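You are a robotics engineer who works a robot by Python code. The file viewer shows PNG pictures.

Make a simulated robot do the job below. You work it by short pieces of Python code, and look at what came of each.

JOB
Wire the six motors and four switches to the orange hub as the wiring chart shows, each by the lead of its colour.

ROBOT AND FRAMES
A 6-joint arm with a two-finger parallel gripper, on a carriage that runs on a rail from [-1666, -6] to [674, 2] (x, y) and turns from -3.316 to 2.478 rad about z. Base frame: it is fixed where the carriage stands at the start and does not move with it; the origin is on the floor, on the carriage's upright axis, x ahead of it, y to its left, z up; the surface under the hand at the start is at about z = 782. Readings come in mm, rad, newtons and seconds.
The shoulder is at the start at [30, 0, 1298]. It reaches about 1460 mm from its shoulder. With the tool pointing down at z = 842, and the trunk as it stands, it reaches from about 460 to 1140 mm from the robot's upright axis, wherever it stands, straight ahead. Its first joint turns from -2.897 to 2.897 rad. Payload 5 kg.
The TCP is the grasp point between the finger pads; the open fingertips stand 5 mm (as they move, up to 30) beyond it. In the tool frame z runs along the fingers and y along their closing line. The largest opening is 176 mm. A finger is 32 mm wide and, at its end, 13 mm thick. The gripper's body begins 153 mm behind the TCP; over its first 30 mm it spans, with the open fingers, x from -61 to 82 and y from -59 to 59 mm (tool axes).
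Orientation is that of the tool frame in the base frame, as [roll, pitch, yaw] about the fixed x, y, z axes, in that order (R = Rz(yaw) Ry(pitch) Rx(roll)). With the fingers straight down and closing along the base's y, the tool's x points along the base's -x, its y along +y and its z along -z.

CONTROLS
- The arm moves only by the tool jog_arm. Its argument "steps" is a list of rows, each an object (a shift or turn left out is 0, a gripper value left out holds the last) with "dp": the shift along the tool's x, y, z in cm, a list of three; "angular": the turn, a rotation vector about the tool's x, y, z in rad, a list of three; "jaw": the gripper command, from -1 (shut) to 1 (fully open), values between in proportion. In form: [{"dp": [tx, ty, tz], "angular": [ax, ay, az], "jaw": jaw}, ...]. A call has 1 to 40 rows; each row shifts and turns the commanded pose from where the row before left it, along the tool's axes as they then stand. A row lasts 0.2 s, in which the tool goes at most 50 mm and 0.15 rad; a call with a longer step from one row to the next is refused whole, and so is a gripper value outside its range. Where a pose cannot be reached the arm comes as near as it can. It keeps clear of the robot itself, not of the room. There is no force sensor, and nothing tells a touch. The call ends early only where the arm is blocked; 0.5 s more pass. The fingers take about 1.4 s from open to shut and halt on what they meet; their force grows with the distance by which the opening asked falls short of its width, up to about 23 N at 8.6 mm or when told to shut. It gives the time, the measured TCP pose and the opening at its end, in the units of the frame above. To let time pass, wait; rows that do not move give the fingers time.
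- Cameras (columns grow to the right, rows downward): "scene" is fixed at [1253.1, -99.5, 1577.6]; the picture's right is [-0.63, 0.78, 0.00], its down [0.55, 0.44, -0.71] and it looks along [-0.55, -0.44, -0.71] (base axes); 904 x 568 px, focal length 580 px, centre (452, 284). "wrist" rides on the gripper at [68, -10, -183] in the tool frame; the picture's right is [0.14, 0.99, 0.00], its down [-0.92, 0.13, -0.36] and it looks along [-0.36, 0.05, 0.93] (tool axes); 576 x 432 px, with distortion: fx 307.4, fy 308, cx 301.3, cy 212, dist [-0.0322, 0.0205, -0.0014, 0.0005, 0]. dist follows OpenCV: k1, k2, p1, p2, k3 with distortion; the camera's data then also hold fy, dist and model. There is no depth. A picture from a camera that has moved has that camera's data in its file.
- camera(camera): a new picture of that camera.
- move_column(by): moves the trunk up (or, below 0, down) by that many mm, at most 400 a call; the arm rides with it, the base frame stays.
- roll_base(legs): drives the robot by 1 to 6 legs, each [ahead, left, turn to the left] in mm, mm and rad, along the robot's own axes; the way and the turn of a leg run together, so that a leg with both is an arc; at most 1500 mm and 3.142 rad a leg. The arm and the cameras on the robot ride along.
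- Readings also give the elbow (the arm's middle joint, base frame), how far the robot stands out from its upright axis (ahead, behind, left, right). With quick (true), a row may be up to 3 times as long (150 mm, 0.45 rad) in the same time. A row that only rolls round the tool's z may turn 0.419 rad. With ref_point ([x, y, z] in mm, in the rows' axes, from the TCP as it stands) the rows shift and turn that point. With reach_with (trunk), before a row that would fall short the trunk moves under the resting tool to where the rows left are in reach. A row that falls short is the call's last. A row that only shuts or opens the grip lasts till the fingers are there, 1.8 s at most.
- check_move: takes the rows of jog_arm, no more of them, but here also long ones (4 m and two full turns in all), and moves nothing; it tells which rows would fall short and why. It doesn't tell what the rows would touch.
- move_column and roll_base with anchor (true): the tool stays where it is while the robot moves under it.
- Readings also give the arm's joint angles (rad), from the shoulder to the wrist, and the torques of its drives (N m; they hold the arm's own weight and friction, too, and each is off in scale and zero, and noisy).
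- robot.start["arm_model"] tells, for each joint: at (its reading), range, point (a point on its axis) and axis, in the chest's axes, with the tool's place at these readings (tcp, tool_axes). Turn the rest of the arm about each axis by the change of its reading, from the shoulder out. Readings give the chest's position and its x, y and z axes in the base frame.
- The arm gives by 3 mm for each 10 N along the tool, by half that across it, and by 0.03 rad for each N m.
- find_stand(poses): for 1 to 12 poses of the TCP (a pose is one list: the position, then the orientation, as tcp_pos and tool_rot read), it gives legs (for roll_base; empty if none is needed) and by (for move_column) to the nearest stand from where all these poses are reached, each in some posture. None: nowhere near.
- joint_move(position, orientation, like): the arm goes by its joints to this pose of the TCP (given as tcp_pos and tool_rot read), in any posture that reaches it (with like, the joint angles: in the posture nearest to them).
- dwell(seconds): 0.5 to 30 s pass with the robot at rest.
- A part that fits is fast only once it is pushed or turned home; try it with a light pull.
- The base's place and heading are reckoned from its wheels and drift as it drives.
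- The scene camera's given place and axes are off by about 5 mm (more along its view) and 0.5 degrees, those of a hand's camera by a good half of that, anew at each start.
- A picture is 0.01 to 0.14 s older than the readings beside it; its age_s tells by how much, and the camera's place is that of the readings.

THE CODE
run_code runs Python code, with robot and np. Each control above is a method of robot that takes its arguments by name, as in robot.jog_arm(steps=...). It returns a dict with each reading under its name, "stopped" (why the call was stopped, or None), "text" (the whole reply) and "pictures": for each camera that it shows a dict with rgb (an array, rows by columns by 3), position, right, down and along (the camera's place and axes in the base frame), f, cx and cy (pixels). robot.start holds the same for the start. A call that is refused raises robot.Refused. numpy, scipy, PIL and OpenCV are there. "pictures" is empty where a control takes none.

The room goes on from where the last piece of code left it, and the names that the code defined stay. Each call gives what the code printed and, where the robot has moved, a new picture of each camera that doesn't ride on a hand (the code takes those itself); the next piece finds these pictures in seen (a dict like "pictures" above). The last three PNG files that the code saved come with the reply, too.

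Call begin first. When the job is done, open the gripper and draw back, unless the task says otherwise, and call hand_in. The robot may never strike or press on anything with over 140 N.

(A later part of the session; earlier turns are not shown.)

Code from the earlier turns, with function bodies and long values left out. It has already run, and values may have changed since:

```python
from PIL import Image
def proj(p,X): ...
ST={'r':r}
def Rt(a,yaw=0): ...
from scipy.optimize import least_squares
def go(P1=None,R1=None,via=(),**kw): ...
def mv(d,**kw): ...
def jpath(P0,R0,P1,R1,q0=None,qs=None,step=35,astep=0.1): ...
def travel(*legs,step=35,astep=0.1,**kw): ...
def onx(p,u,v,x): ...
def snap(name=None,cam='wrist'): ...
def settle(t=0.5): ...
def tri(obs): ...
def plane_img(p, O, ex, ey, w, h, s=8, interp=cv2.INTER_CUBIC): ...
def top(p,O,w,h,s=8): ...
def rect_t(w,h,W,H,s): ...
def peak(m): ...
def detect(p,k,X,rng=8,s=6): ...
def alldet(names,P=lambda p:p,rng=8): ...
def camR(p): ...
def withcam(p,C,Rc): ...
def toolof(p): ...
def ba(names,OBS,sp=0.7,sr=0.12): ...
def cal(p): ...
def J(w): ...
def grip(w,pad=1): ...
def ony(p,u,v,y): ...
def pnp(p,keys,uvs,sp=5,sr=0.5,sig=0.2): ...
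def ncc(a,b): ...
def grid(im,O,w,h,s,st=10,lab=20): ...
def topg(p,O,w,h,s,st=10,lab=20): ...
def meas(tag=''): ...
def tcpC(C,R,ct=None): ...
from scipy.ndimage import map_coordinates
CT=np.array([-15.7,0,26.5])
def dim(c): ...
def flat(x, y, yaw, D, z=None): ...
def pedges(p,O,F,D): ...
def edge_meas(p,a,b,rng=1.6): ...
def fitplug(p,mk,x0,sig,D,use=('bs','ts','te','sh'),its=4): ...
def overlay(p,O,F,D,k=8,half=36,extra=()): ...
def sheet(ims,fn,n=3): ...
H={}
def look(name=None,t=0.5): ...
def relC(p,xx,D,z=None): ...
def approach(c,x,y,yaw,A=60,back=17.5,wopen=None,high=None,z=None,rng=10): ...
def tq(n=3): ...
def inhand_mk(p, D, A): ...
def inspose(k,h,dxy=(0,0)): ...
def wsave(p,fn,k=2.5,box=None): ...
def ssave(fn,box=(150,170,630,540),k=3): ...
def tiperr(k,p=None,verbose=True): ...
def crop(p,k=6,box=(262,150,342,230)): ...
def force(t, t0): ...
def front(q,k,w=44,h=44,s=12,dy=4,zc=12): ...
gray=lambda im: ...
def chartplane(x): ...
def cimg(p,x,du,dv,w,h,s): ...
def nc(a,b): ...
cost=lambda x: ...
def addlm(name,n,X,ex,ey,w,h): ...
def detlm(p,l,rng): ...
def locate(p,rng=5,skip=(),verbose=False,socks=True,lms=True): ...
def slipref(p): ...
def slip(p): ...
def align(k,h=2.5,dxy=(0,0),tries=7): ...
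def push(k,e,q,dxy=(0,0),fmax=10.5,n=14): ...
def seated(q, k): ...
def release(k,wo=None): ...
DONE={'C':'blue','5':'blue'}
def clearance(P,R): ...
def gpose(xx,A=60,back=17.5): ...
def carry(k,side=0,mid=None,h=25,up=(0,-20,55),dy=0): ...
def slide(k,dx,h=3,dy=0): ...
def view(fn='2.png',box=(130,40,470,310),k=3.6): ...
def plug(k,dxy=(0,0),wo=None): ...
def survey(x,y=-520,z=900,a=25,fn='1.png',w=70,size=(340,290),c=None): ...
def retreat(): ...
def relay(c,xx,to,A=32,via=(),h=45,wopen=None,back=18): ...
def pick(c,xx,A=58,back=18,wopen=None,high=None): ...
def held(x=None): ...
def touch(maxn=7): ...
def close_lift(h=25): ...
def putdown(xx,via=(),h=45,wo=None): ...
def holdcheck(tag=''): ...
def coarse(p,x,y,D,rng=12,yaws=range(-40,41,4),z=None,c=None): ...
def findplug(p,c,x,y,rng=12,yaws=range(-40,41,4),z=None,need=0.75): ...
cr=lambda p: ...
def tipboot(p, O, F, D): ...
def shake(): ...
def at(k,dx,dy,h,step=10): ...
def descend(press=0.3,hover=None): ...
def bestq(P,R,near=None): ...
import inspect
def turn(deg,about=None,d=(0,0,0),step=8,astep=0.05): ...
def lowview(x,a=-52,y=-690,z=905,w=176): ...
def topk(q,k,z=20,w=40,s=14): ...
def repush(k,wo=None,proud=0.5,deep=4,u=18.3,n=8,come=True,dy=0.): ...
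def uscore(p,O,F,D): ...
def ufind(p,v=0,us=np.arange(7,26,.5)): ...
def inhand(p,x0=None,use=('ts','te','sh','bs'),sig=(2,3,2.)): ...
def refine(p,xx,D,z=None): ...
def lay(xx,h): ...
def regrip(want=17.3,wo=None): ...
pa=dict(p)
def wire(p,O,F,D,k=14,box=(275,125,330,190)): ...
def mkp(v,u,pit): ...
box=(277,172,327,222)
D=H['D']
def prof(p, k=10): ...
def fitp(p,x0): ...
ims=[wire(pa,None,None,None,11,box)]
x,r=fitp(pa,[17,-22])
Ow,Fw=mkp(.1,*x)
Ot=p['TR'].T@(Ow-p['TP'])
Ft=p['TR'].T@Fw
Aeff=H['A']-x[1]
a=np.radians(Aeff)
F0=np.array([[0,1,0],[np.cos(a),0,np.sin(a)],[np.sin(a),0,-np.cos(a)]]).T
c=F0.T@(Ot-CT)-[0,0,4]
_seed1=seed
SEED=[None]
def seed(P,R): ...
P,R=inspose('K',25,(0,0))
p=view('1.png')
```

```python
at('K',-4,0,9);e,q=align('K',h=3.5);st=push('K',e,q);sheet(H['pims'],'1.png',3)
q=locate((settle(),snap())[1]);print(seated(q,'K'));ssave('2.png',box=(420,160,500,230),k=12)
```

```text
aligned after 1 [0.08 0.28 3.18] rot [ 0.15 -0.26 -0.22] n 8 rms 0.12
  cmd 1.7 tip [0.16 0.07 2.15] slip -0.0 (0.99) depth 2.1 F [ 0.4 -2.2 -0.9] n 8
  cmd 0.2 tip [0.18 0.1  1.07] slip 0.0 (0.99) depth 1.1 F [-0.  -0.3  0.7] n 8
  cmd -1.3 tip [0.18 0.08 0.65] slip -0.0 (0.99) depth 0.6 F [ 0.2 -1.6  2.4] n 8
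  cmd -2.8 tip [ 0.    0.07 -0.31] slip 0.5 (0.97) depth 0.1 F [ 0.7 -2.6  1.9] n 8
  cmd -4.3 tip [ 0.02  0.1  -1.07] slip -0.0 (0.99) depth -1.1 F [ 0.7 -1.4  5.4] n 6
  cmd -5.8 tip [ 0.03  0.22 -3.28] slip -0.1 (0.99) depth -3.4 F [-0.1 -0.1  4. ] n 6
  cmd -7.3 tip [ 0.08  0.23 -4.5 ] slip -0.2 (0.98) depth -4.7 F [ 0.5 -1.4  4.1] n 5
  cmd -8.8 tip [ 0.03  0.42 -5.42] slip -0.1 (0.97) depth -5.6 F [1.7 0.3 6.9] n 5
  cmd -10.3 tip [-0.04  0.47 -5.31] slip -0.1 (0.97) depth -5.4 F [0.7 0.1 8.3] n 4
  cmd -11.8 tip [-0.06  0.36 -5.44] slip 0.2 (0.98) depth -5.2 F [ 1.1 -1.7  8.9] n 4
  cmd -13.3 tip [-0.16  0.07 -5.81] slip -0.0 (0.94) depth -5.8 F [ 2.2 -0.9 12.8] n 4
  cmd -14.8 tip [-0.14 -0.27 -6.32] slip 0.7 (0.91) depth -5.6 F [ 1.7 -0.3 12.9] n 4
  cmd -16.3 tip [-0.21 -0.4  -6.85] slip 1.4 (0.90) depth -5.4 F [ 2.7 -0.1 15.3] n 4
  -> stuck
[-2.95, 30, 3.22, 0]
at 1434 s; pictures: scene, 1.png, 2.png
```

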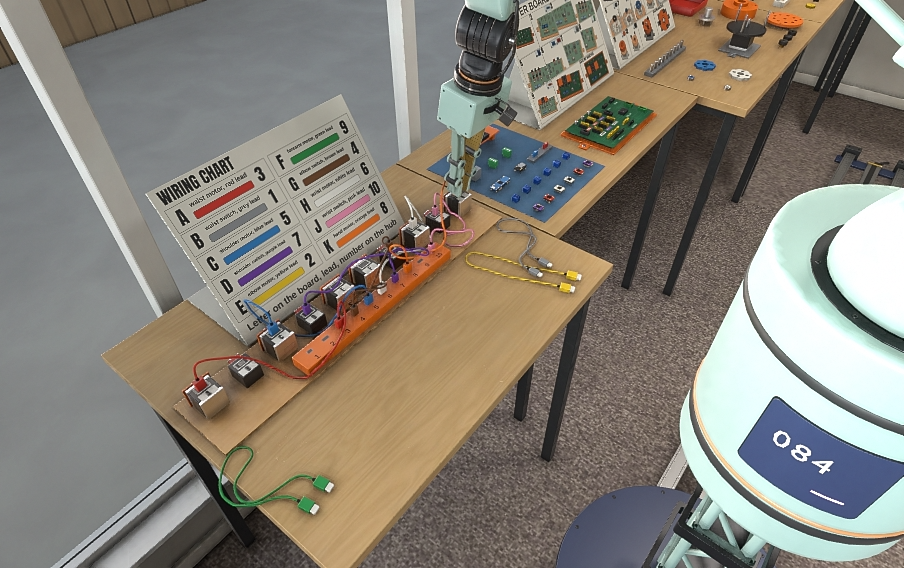

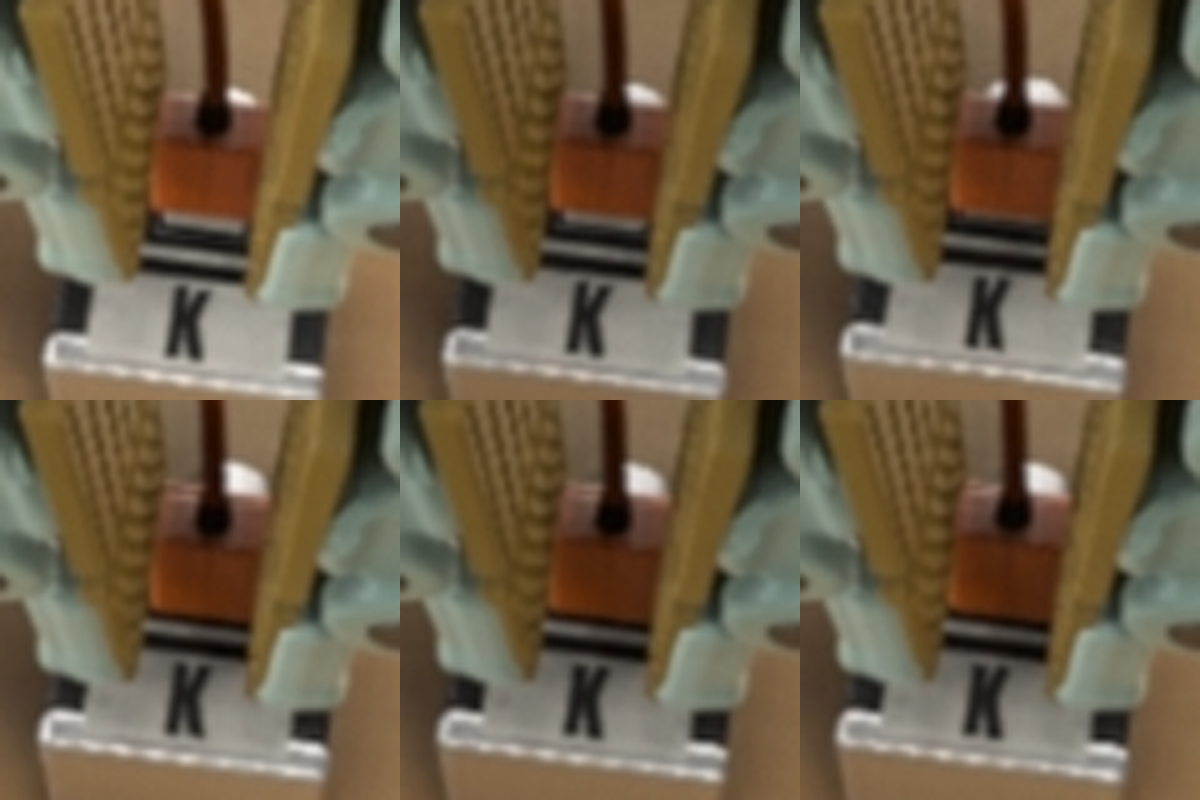

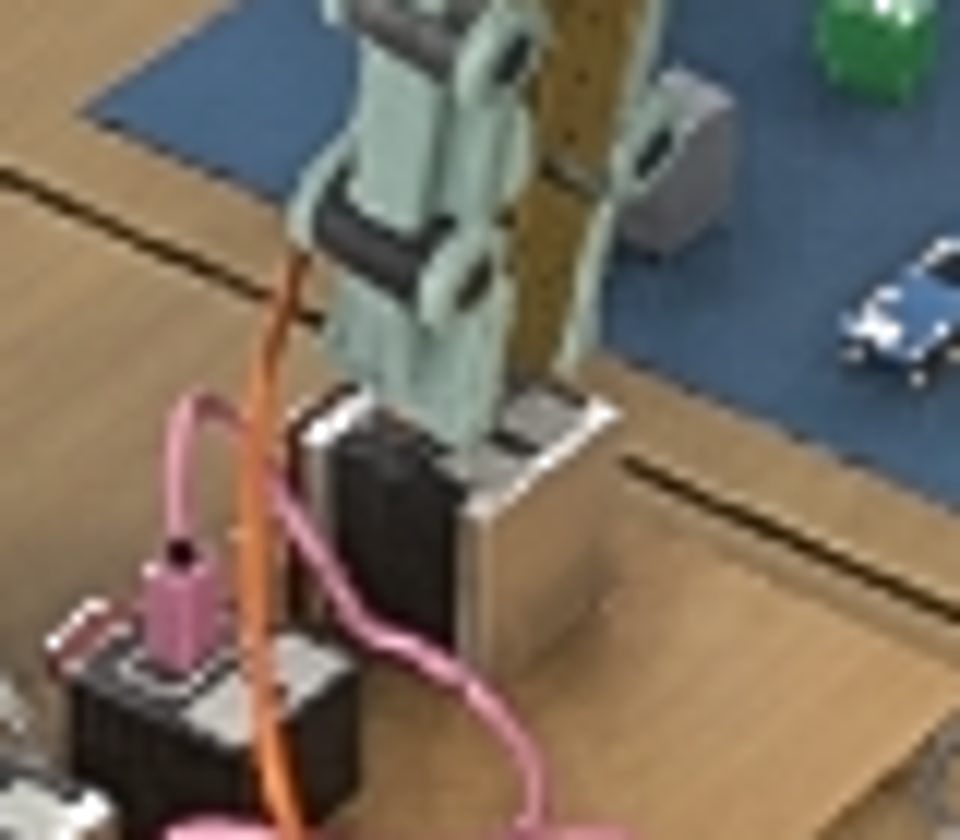

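```python
release('K');DONE['K']='orange'
retreat()
travel(([470,-690,930],Rt(-25)),step=25,verbose=False)
print(bestq(np.array([490,-705,905.]),Rt(-48)))
q=lowview(490,-48,-705,905);print(q['n'],q['rms'])
for k in 'KJH': print(k,seated(q,k))
sheet([front(q,k,40,40,12) for k in 'KJH'],'2.png',3);wsave(q,'3.png')
```

```text
released; seat [-3.07, 29, 3.21, 0]
  seat [-2.9, 36, 3.28, 0]
[array([ 1.96,  1.18,  0.  ,  2.31, -0.32, -1.16, -0.14])]
16 0.06380509382790259
K [-0.89, 30, 2.02, 0]
J [-0.99, 28, 2.12, 0]
H [0.38, 20, 1.68, 21]
at 1444 s; pictures: scene, 1.png, 2.png, 3.png
```

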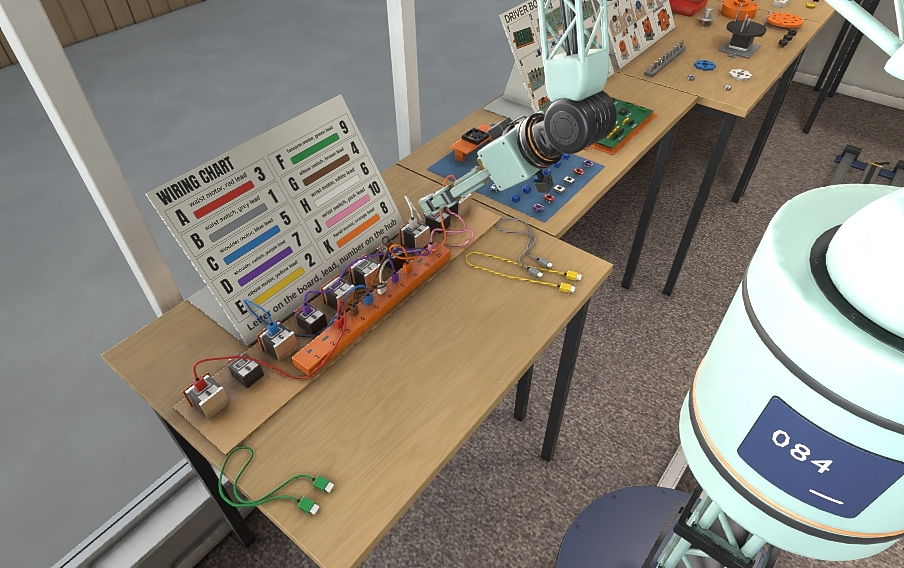

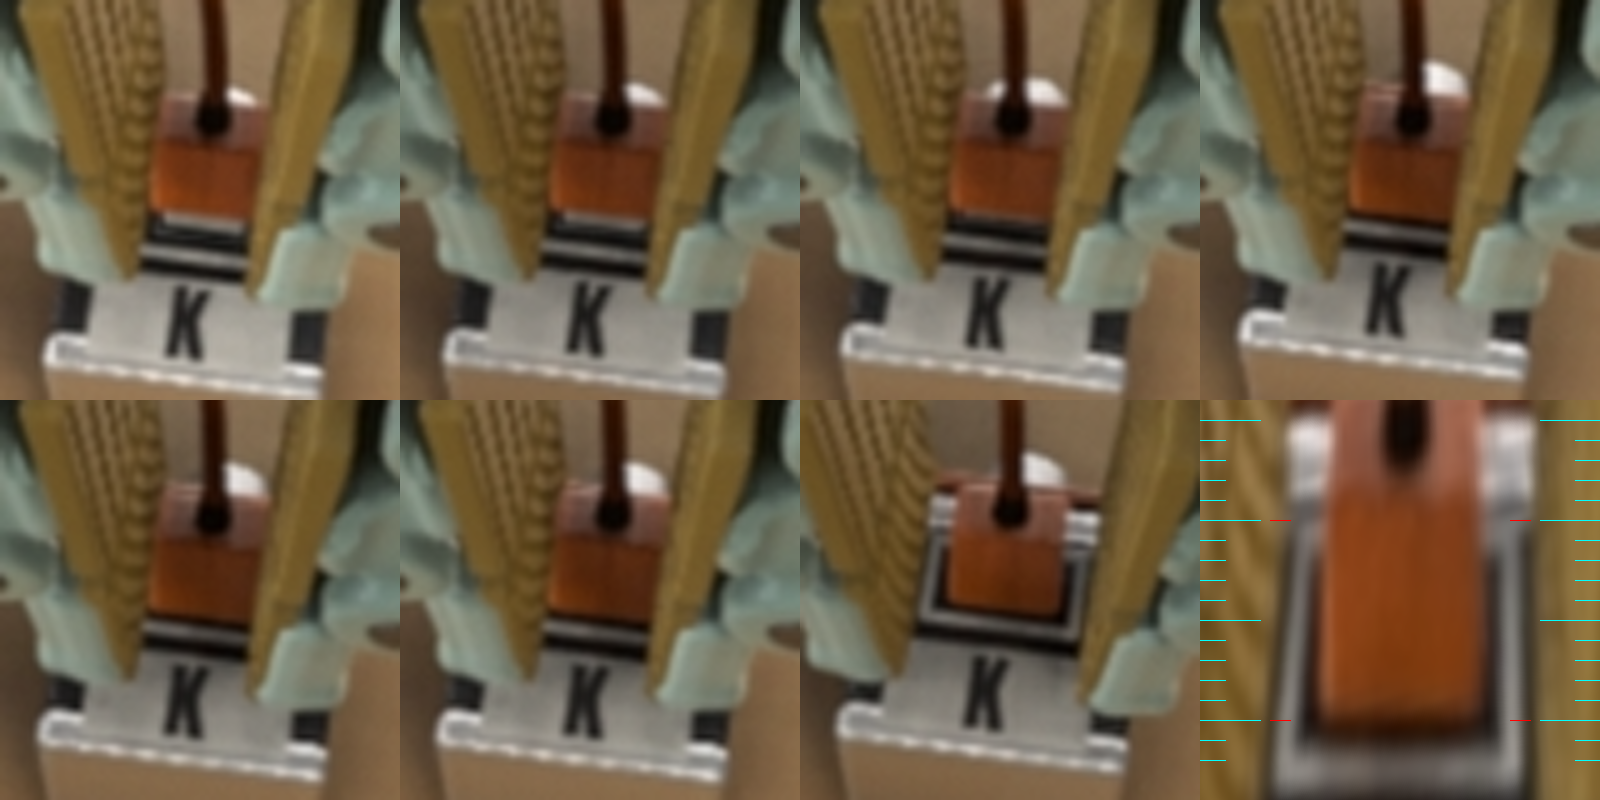

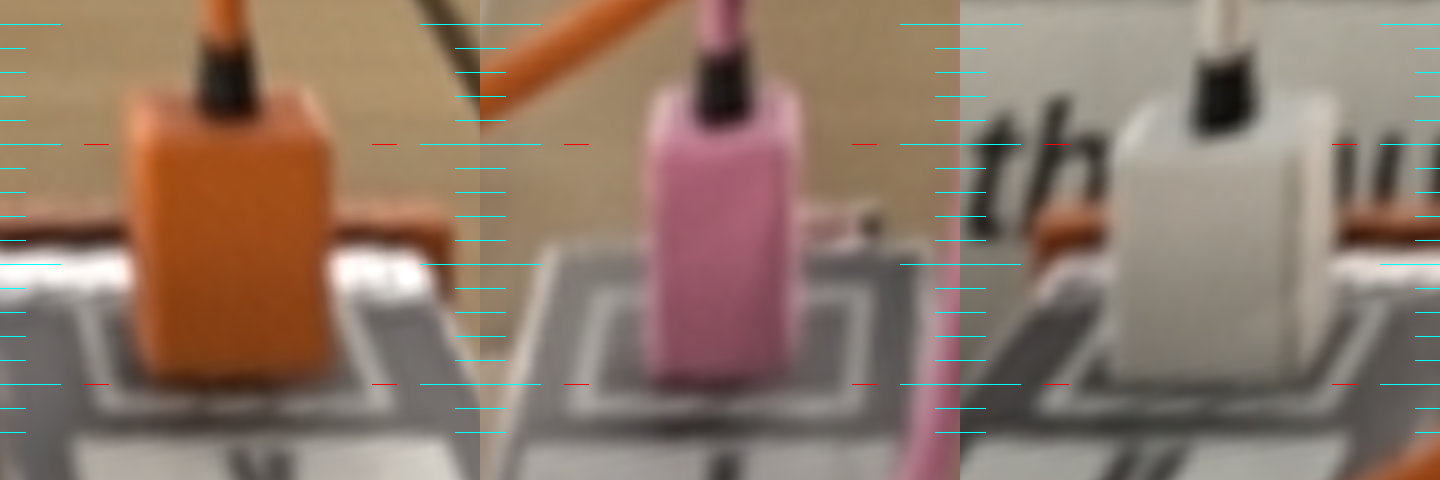

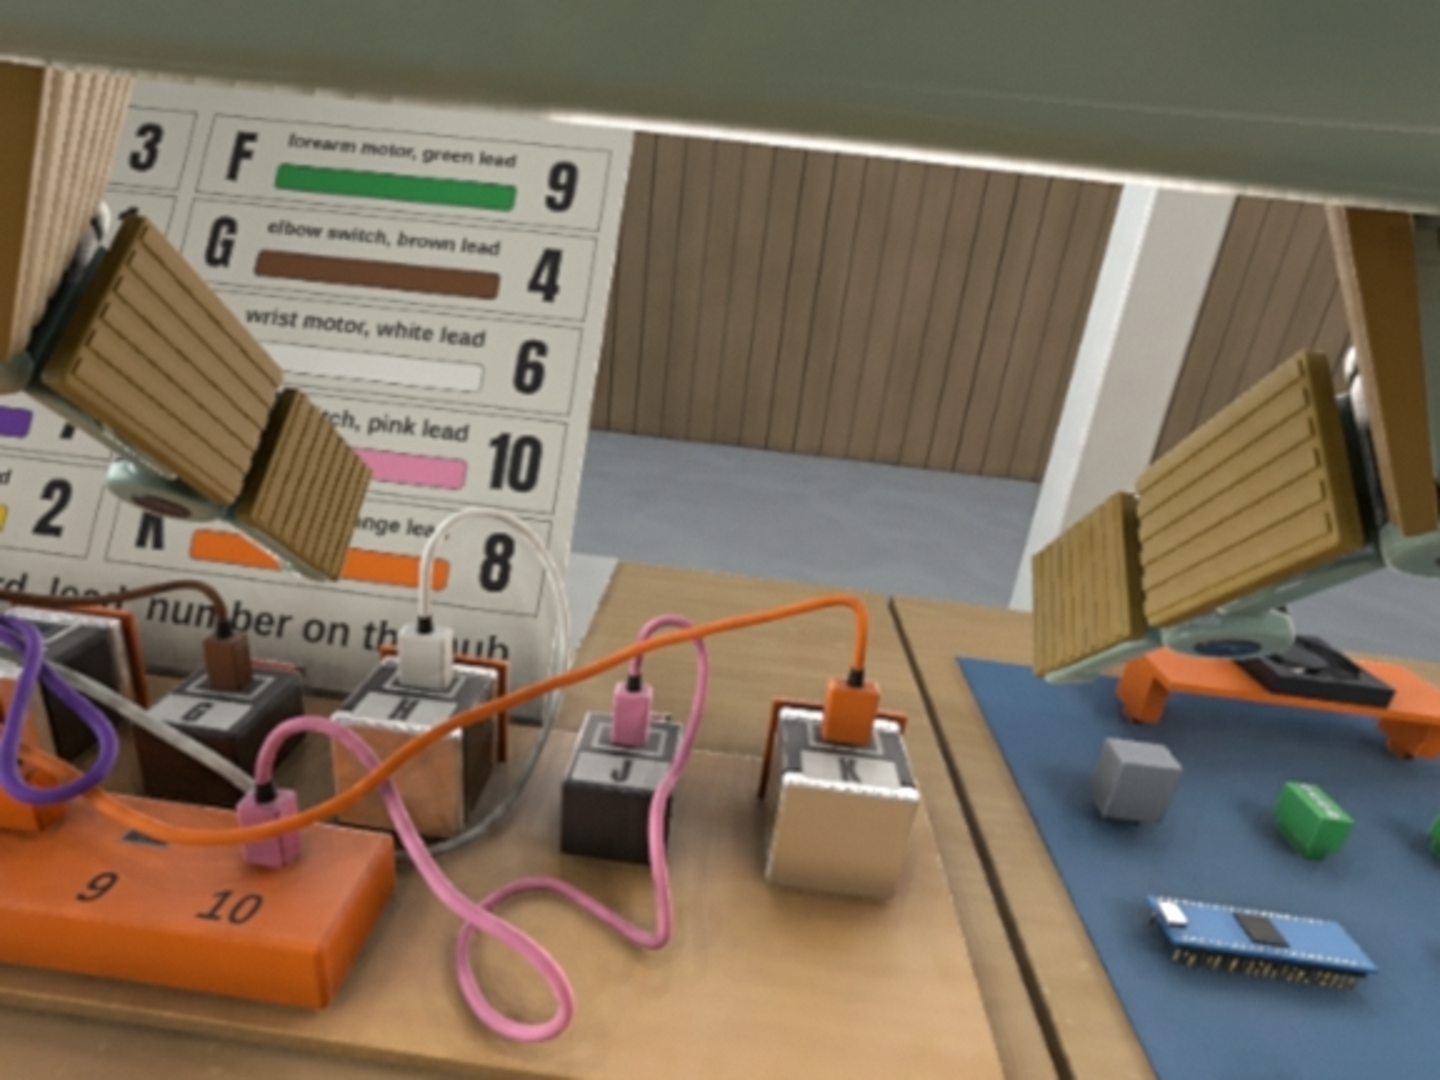

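```python
repush('K',dy=1.2)
retreat();mv([0,0,20],verbose=False)
q=lowview(490,-48,-705,905)
sheet([front(q,k,40,40,12) for k in 'KJH'],'2.png',3)
```

```text
at [ 0.02  0.39 -0.44] seat [-1.45, 22, 1.57, 15]
  w 16.0
  cmd 0.0 moved [-0.02  0.19  0.19] F [-0.9 -3.8 -2.4] load 0.2 seat [-1.32, 19, 1.37, 15]
  cmd -1.5 moved [-0.12  0.94  0.01] F [-1.1 -5.4  0.1] load 1.5 seat [-1.37, 18, 0.44, 16]
  cmd -3.0 moved [-0.04  1.36  0.11] F [-1.8 -5.9  1.1] load 3.1 seat [-1.4, 18, 0.16, 16]
  cmd -4.5 moved [-0.03  1.29 -0.17] F [-3.  -6.2  3.3] load 4.3 seat [-1.43, 18, -0.12, 17]
  cmd -6.0 moved [-0.23  1.32 -0.36] F [-1.3 -7.1  4.2] load 5.6 seat [-1.38, 15, -0.28, 16]
  cmd -7.5 moved [-0.37  1.49 -0.31] F [-0.2 -4.7  9.4] load 7.2 seat [-1.36, 17, -0.34, 17]
  released [-1.26, 13, -0.05, 15]
  seat [-1.19, 22, -0.2, 15]
at 1473 s; pictures: scene, 1.png, 2.png
```

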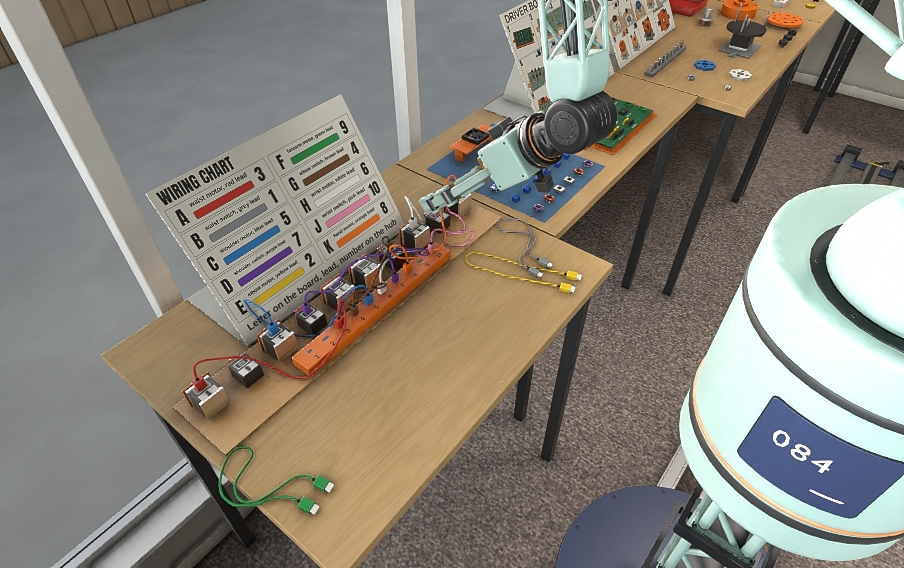

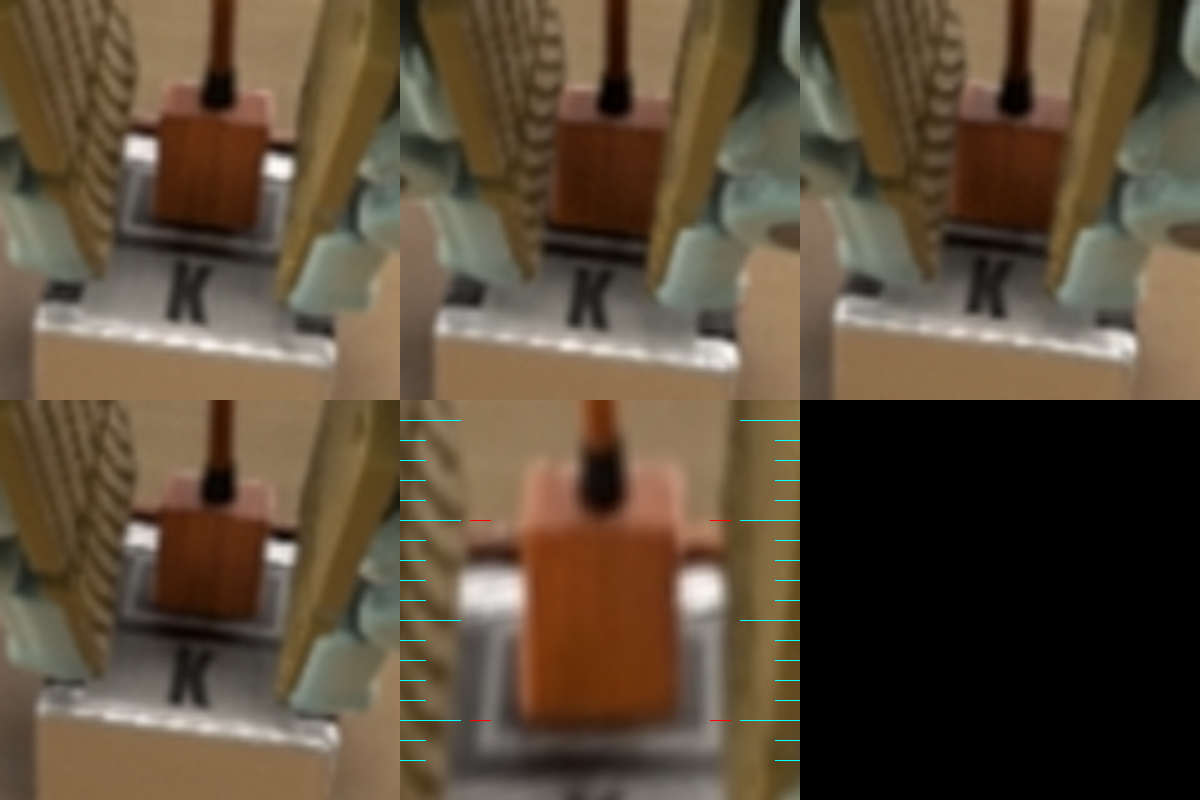

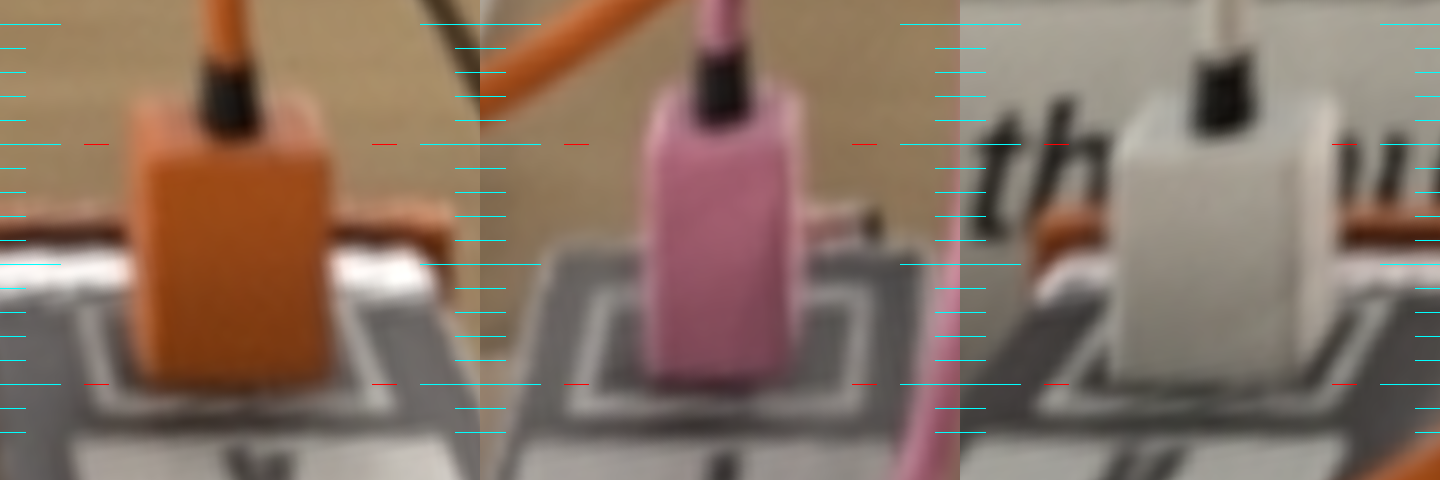

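```python
travel(([560,-680,960],Rt(-15)),([665,-690,940],Rt(0)),step=25,verbose=False)
qa=locate((settle(),snap())[1]);wsave(qa,'1.png',k=4.5,box=(150,120,450,340))
travel(([665,-690,915],Rt(-38)),step=25,verbose=False)
qb=locate((settle(),snap())[1]);wsave(qb,'2.png',k=4.5,box=(150,160,450,380))
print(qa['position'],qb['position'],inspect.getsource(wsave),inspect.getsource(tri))
```

```text
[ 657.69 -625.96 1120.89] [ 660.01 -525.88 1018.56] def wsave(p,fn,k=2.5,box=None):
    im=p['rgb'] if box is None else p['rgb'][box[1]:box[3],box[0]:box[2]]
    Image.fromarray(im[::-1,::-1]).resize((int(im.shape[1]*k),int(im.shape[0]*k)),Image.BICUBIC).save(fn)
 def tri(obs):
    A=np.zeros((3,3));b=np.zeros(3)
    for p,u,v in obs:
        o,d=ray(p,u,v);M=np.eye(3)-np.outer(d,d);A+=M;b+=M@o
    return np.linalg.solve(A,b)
at 1480 s; pictures: scene, 1.png, 2.png
```

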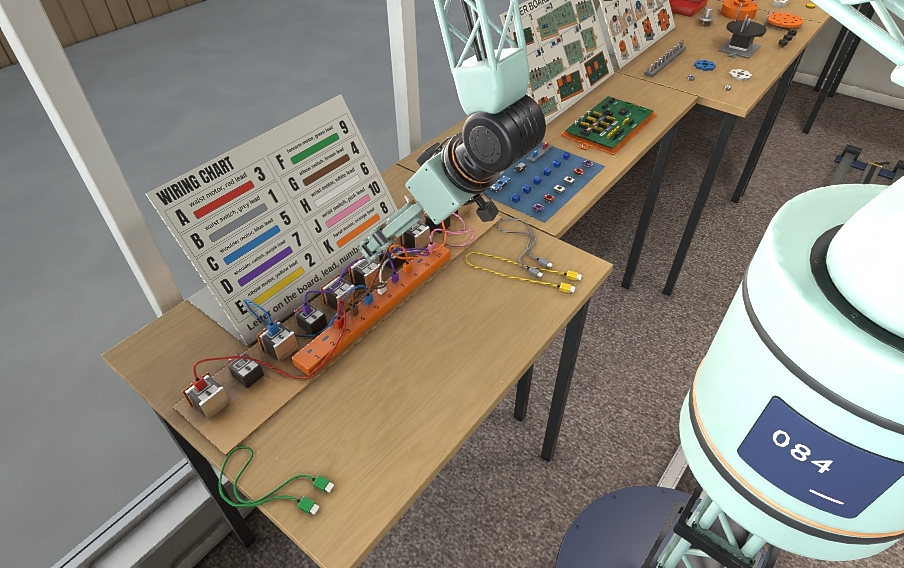

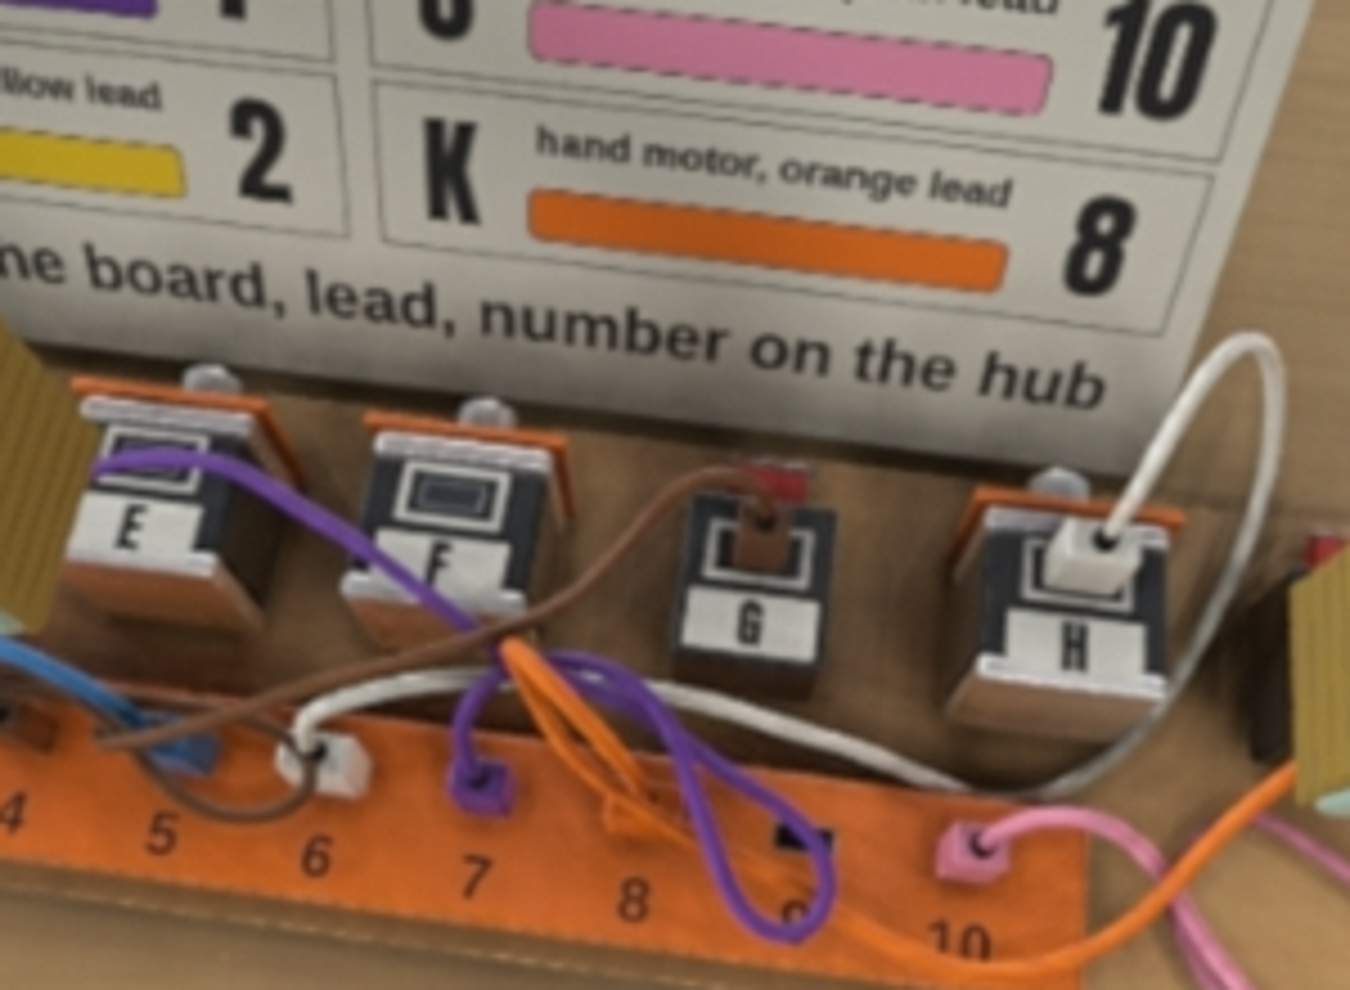

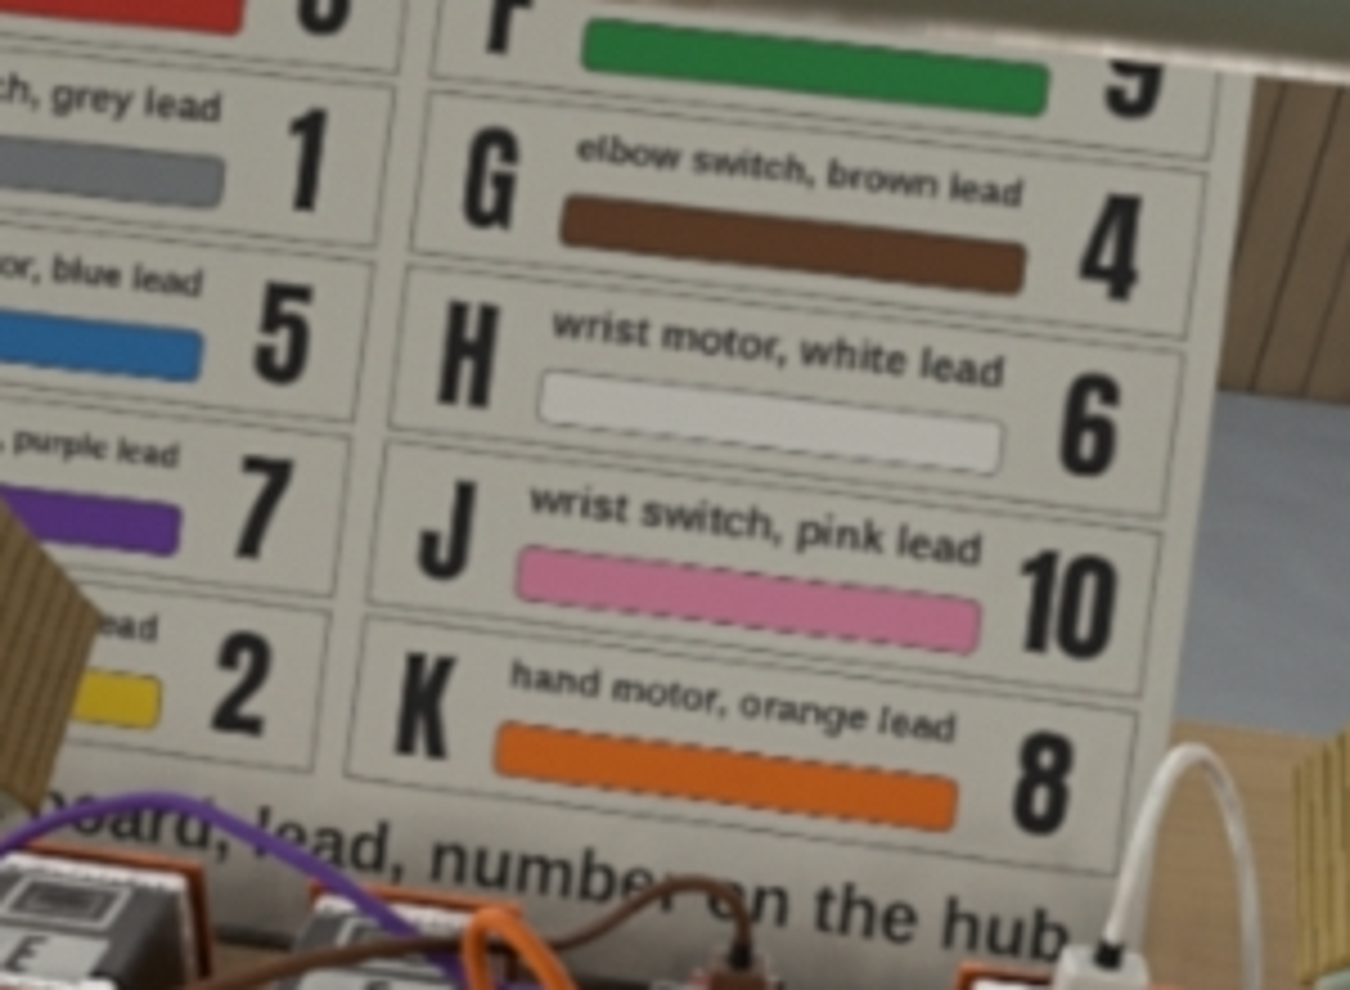

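```python
wsave(qb,'1.png',k=5,box=(160,20,440,200))
Image.fromarray(topg(qa,[670,-700,835],200,130,7,10,20)).save('2.png')
Image.fromarray(plane_img(qb,np.array([670,-670,840.]),[-1,0,0],[0,0,-1],200,110,7)).save('3.png')
```

```text
at 1480 s; pictures: 1.png, 2.png, 3.png
```

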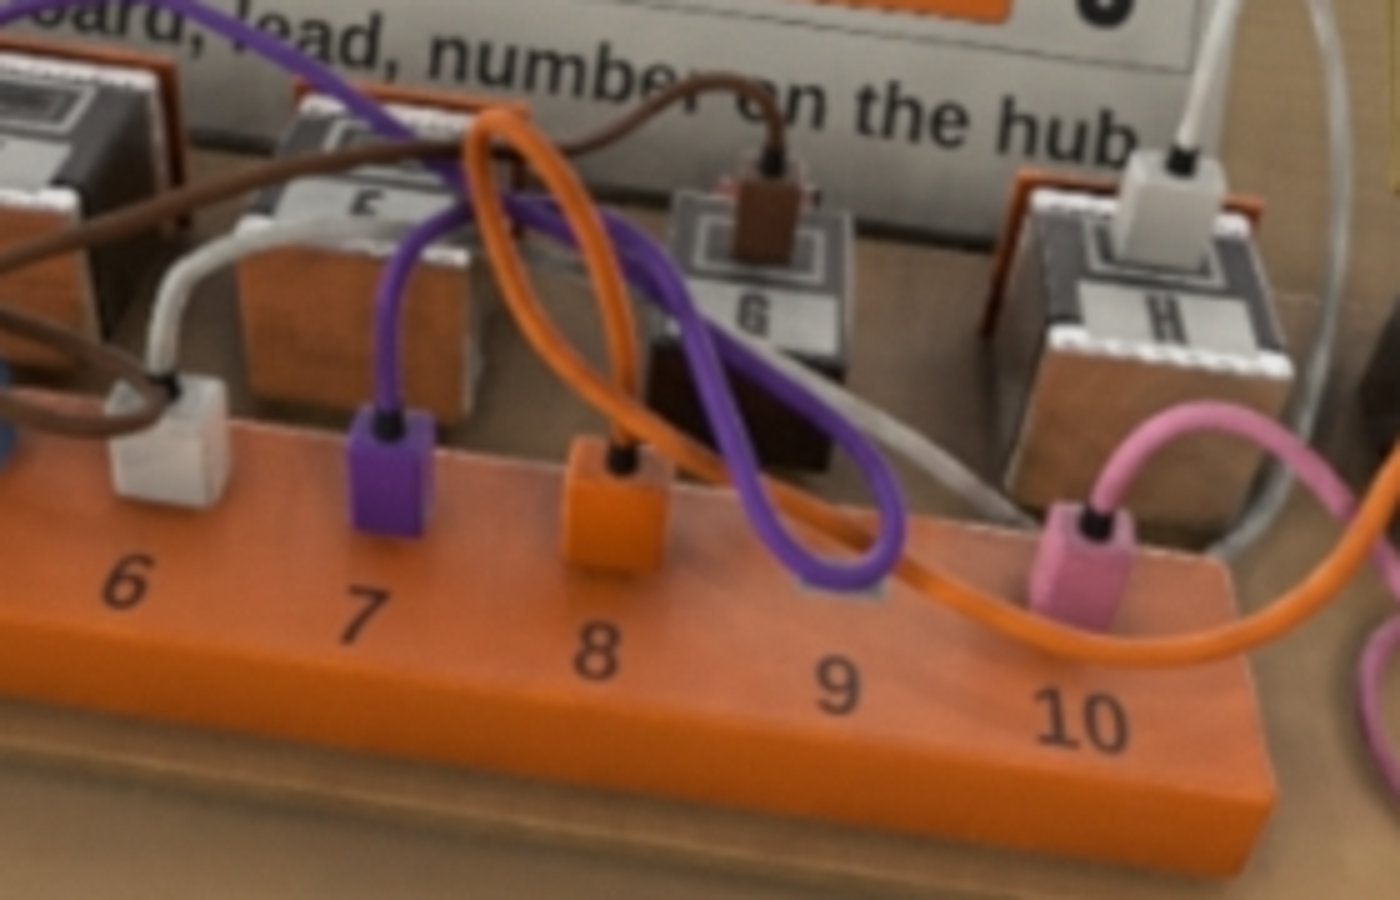

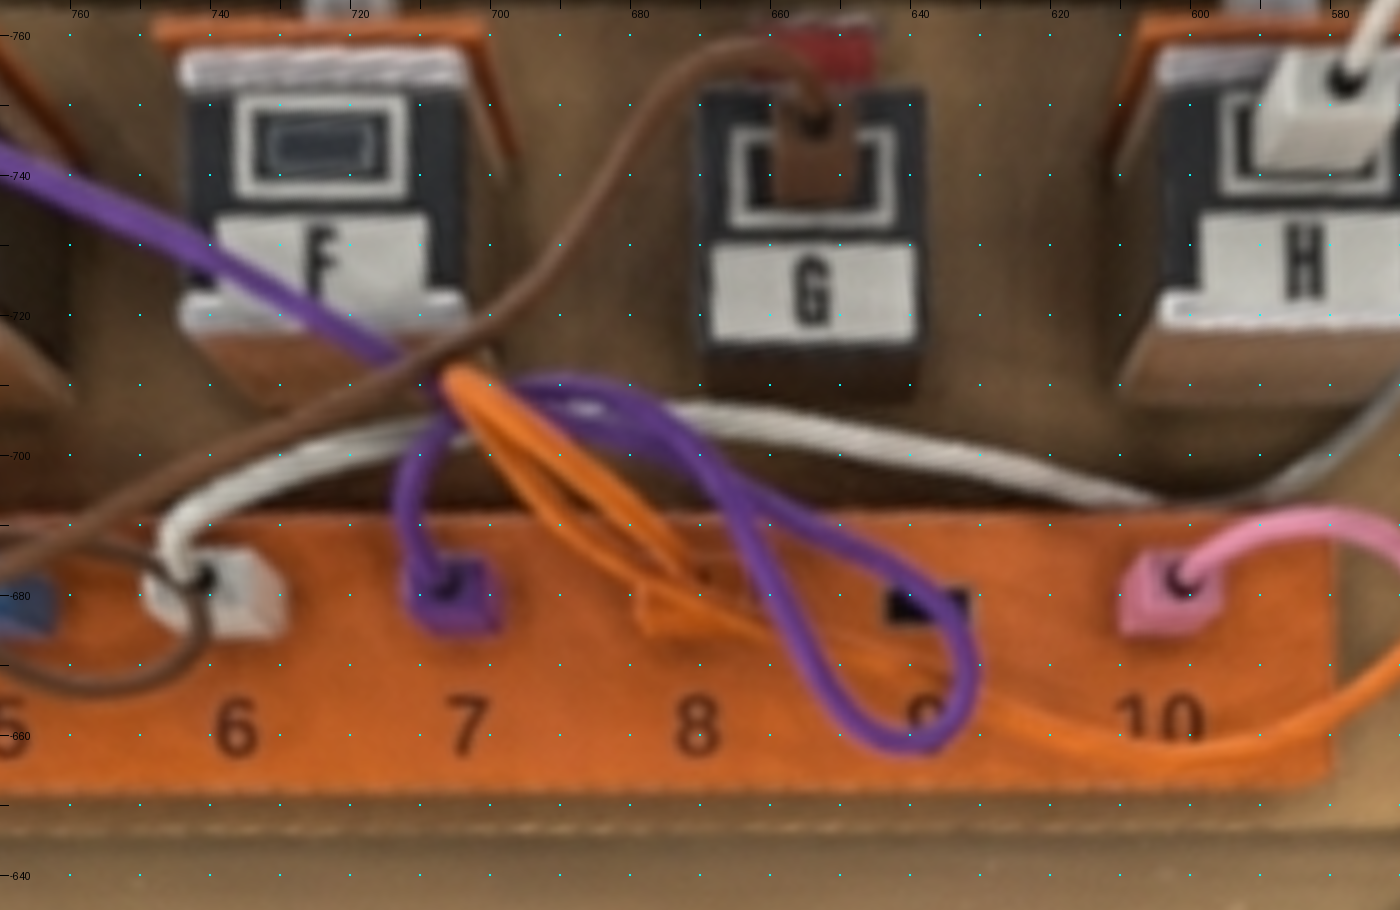

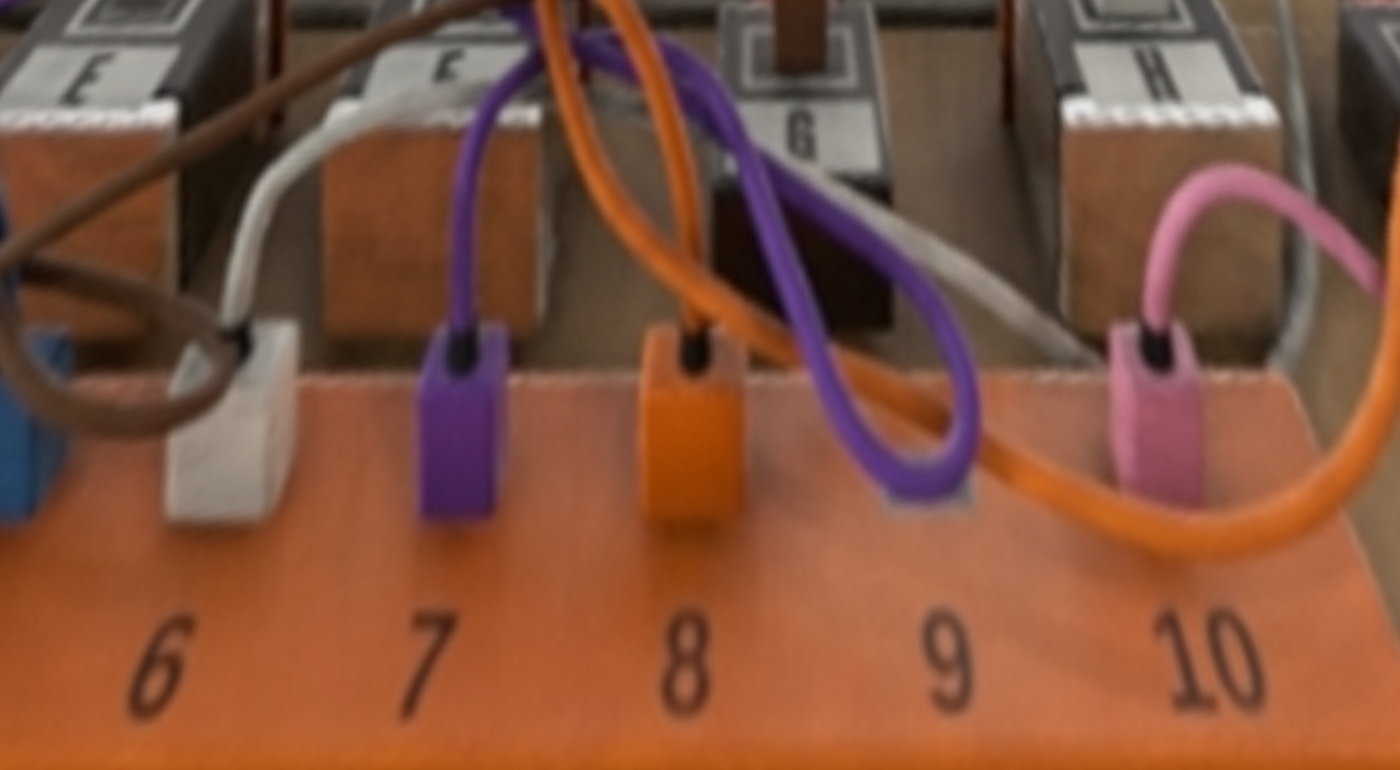

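```python
p=survey(1050,y=-520,z=900,a=25,w=176,c=[1050,-520,789],size=(260,290),fn='2.png')
g1=findplug(p,'green',1066,-491)[0];g2=findplug(p,'green',1100,-482)[0];print(g1,g2)
g1=relay('green',g1,[670,-445,10],A=32,via=[[900,-470,15]],h=28,wopen=23,back=17)
p=survey(850,y=-500,z=930,a=25,w=176,c=[850,-520,789],size=(500,290),fn='3.png')
```

```text
[1065.74 -491.84   12.45] [1100.7  -484.08   10.55]
plug [1064.98 -491.71   13.12] score 1.15 res [-0.35, -0.53, 0.14, -0.15, 0.07, 0.29, 0.23, -0.1, 0.03, -0.09] relC (array([  4.24, -17.77,  32.99]), np.float64(-0.6603466430828973))
  plug [1064.83 -490.81   12.56] C rel [  0.37 -16.77  13.02] yaw err 0.4
  plug [1065.43 -490.75   12.06] C rel [ -0.05 -15.59   4.  ] yaw err 0.5
  touch after 1 F [-0.3  0.7  2.7]
  down: plug [1066.15 -491.84   11.84] C rel [  0.45 -16.59   0.12] 0.20390523050315817 in hand [-0.38 16.56 -0.16]
  shut w 15.8 [ 0.07 17.02  0.19]
  lifted w 15.8 [ 0.11 17.    0.11] [-0.29, -0.22, 0.04, -0.05, -0.01, 0.69, 1.12, -0.03, -0.04, -0.03]
  laid [ 666.58 -445.68   21.54] score 1.01
at 1514 s; pictures: scene, 2.png, 1.png, 3.png
```

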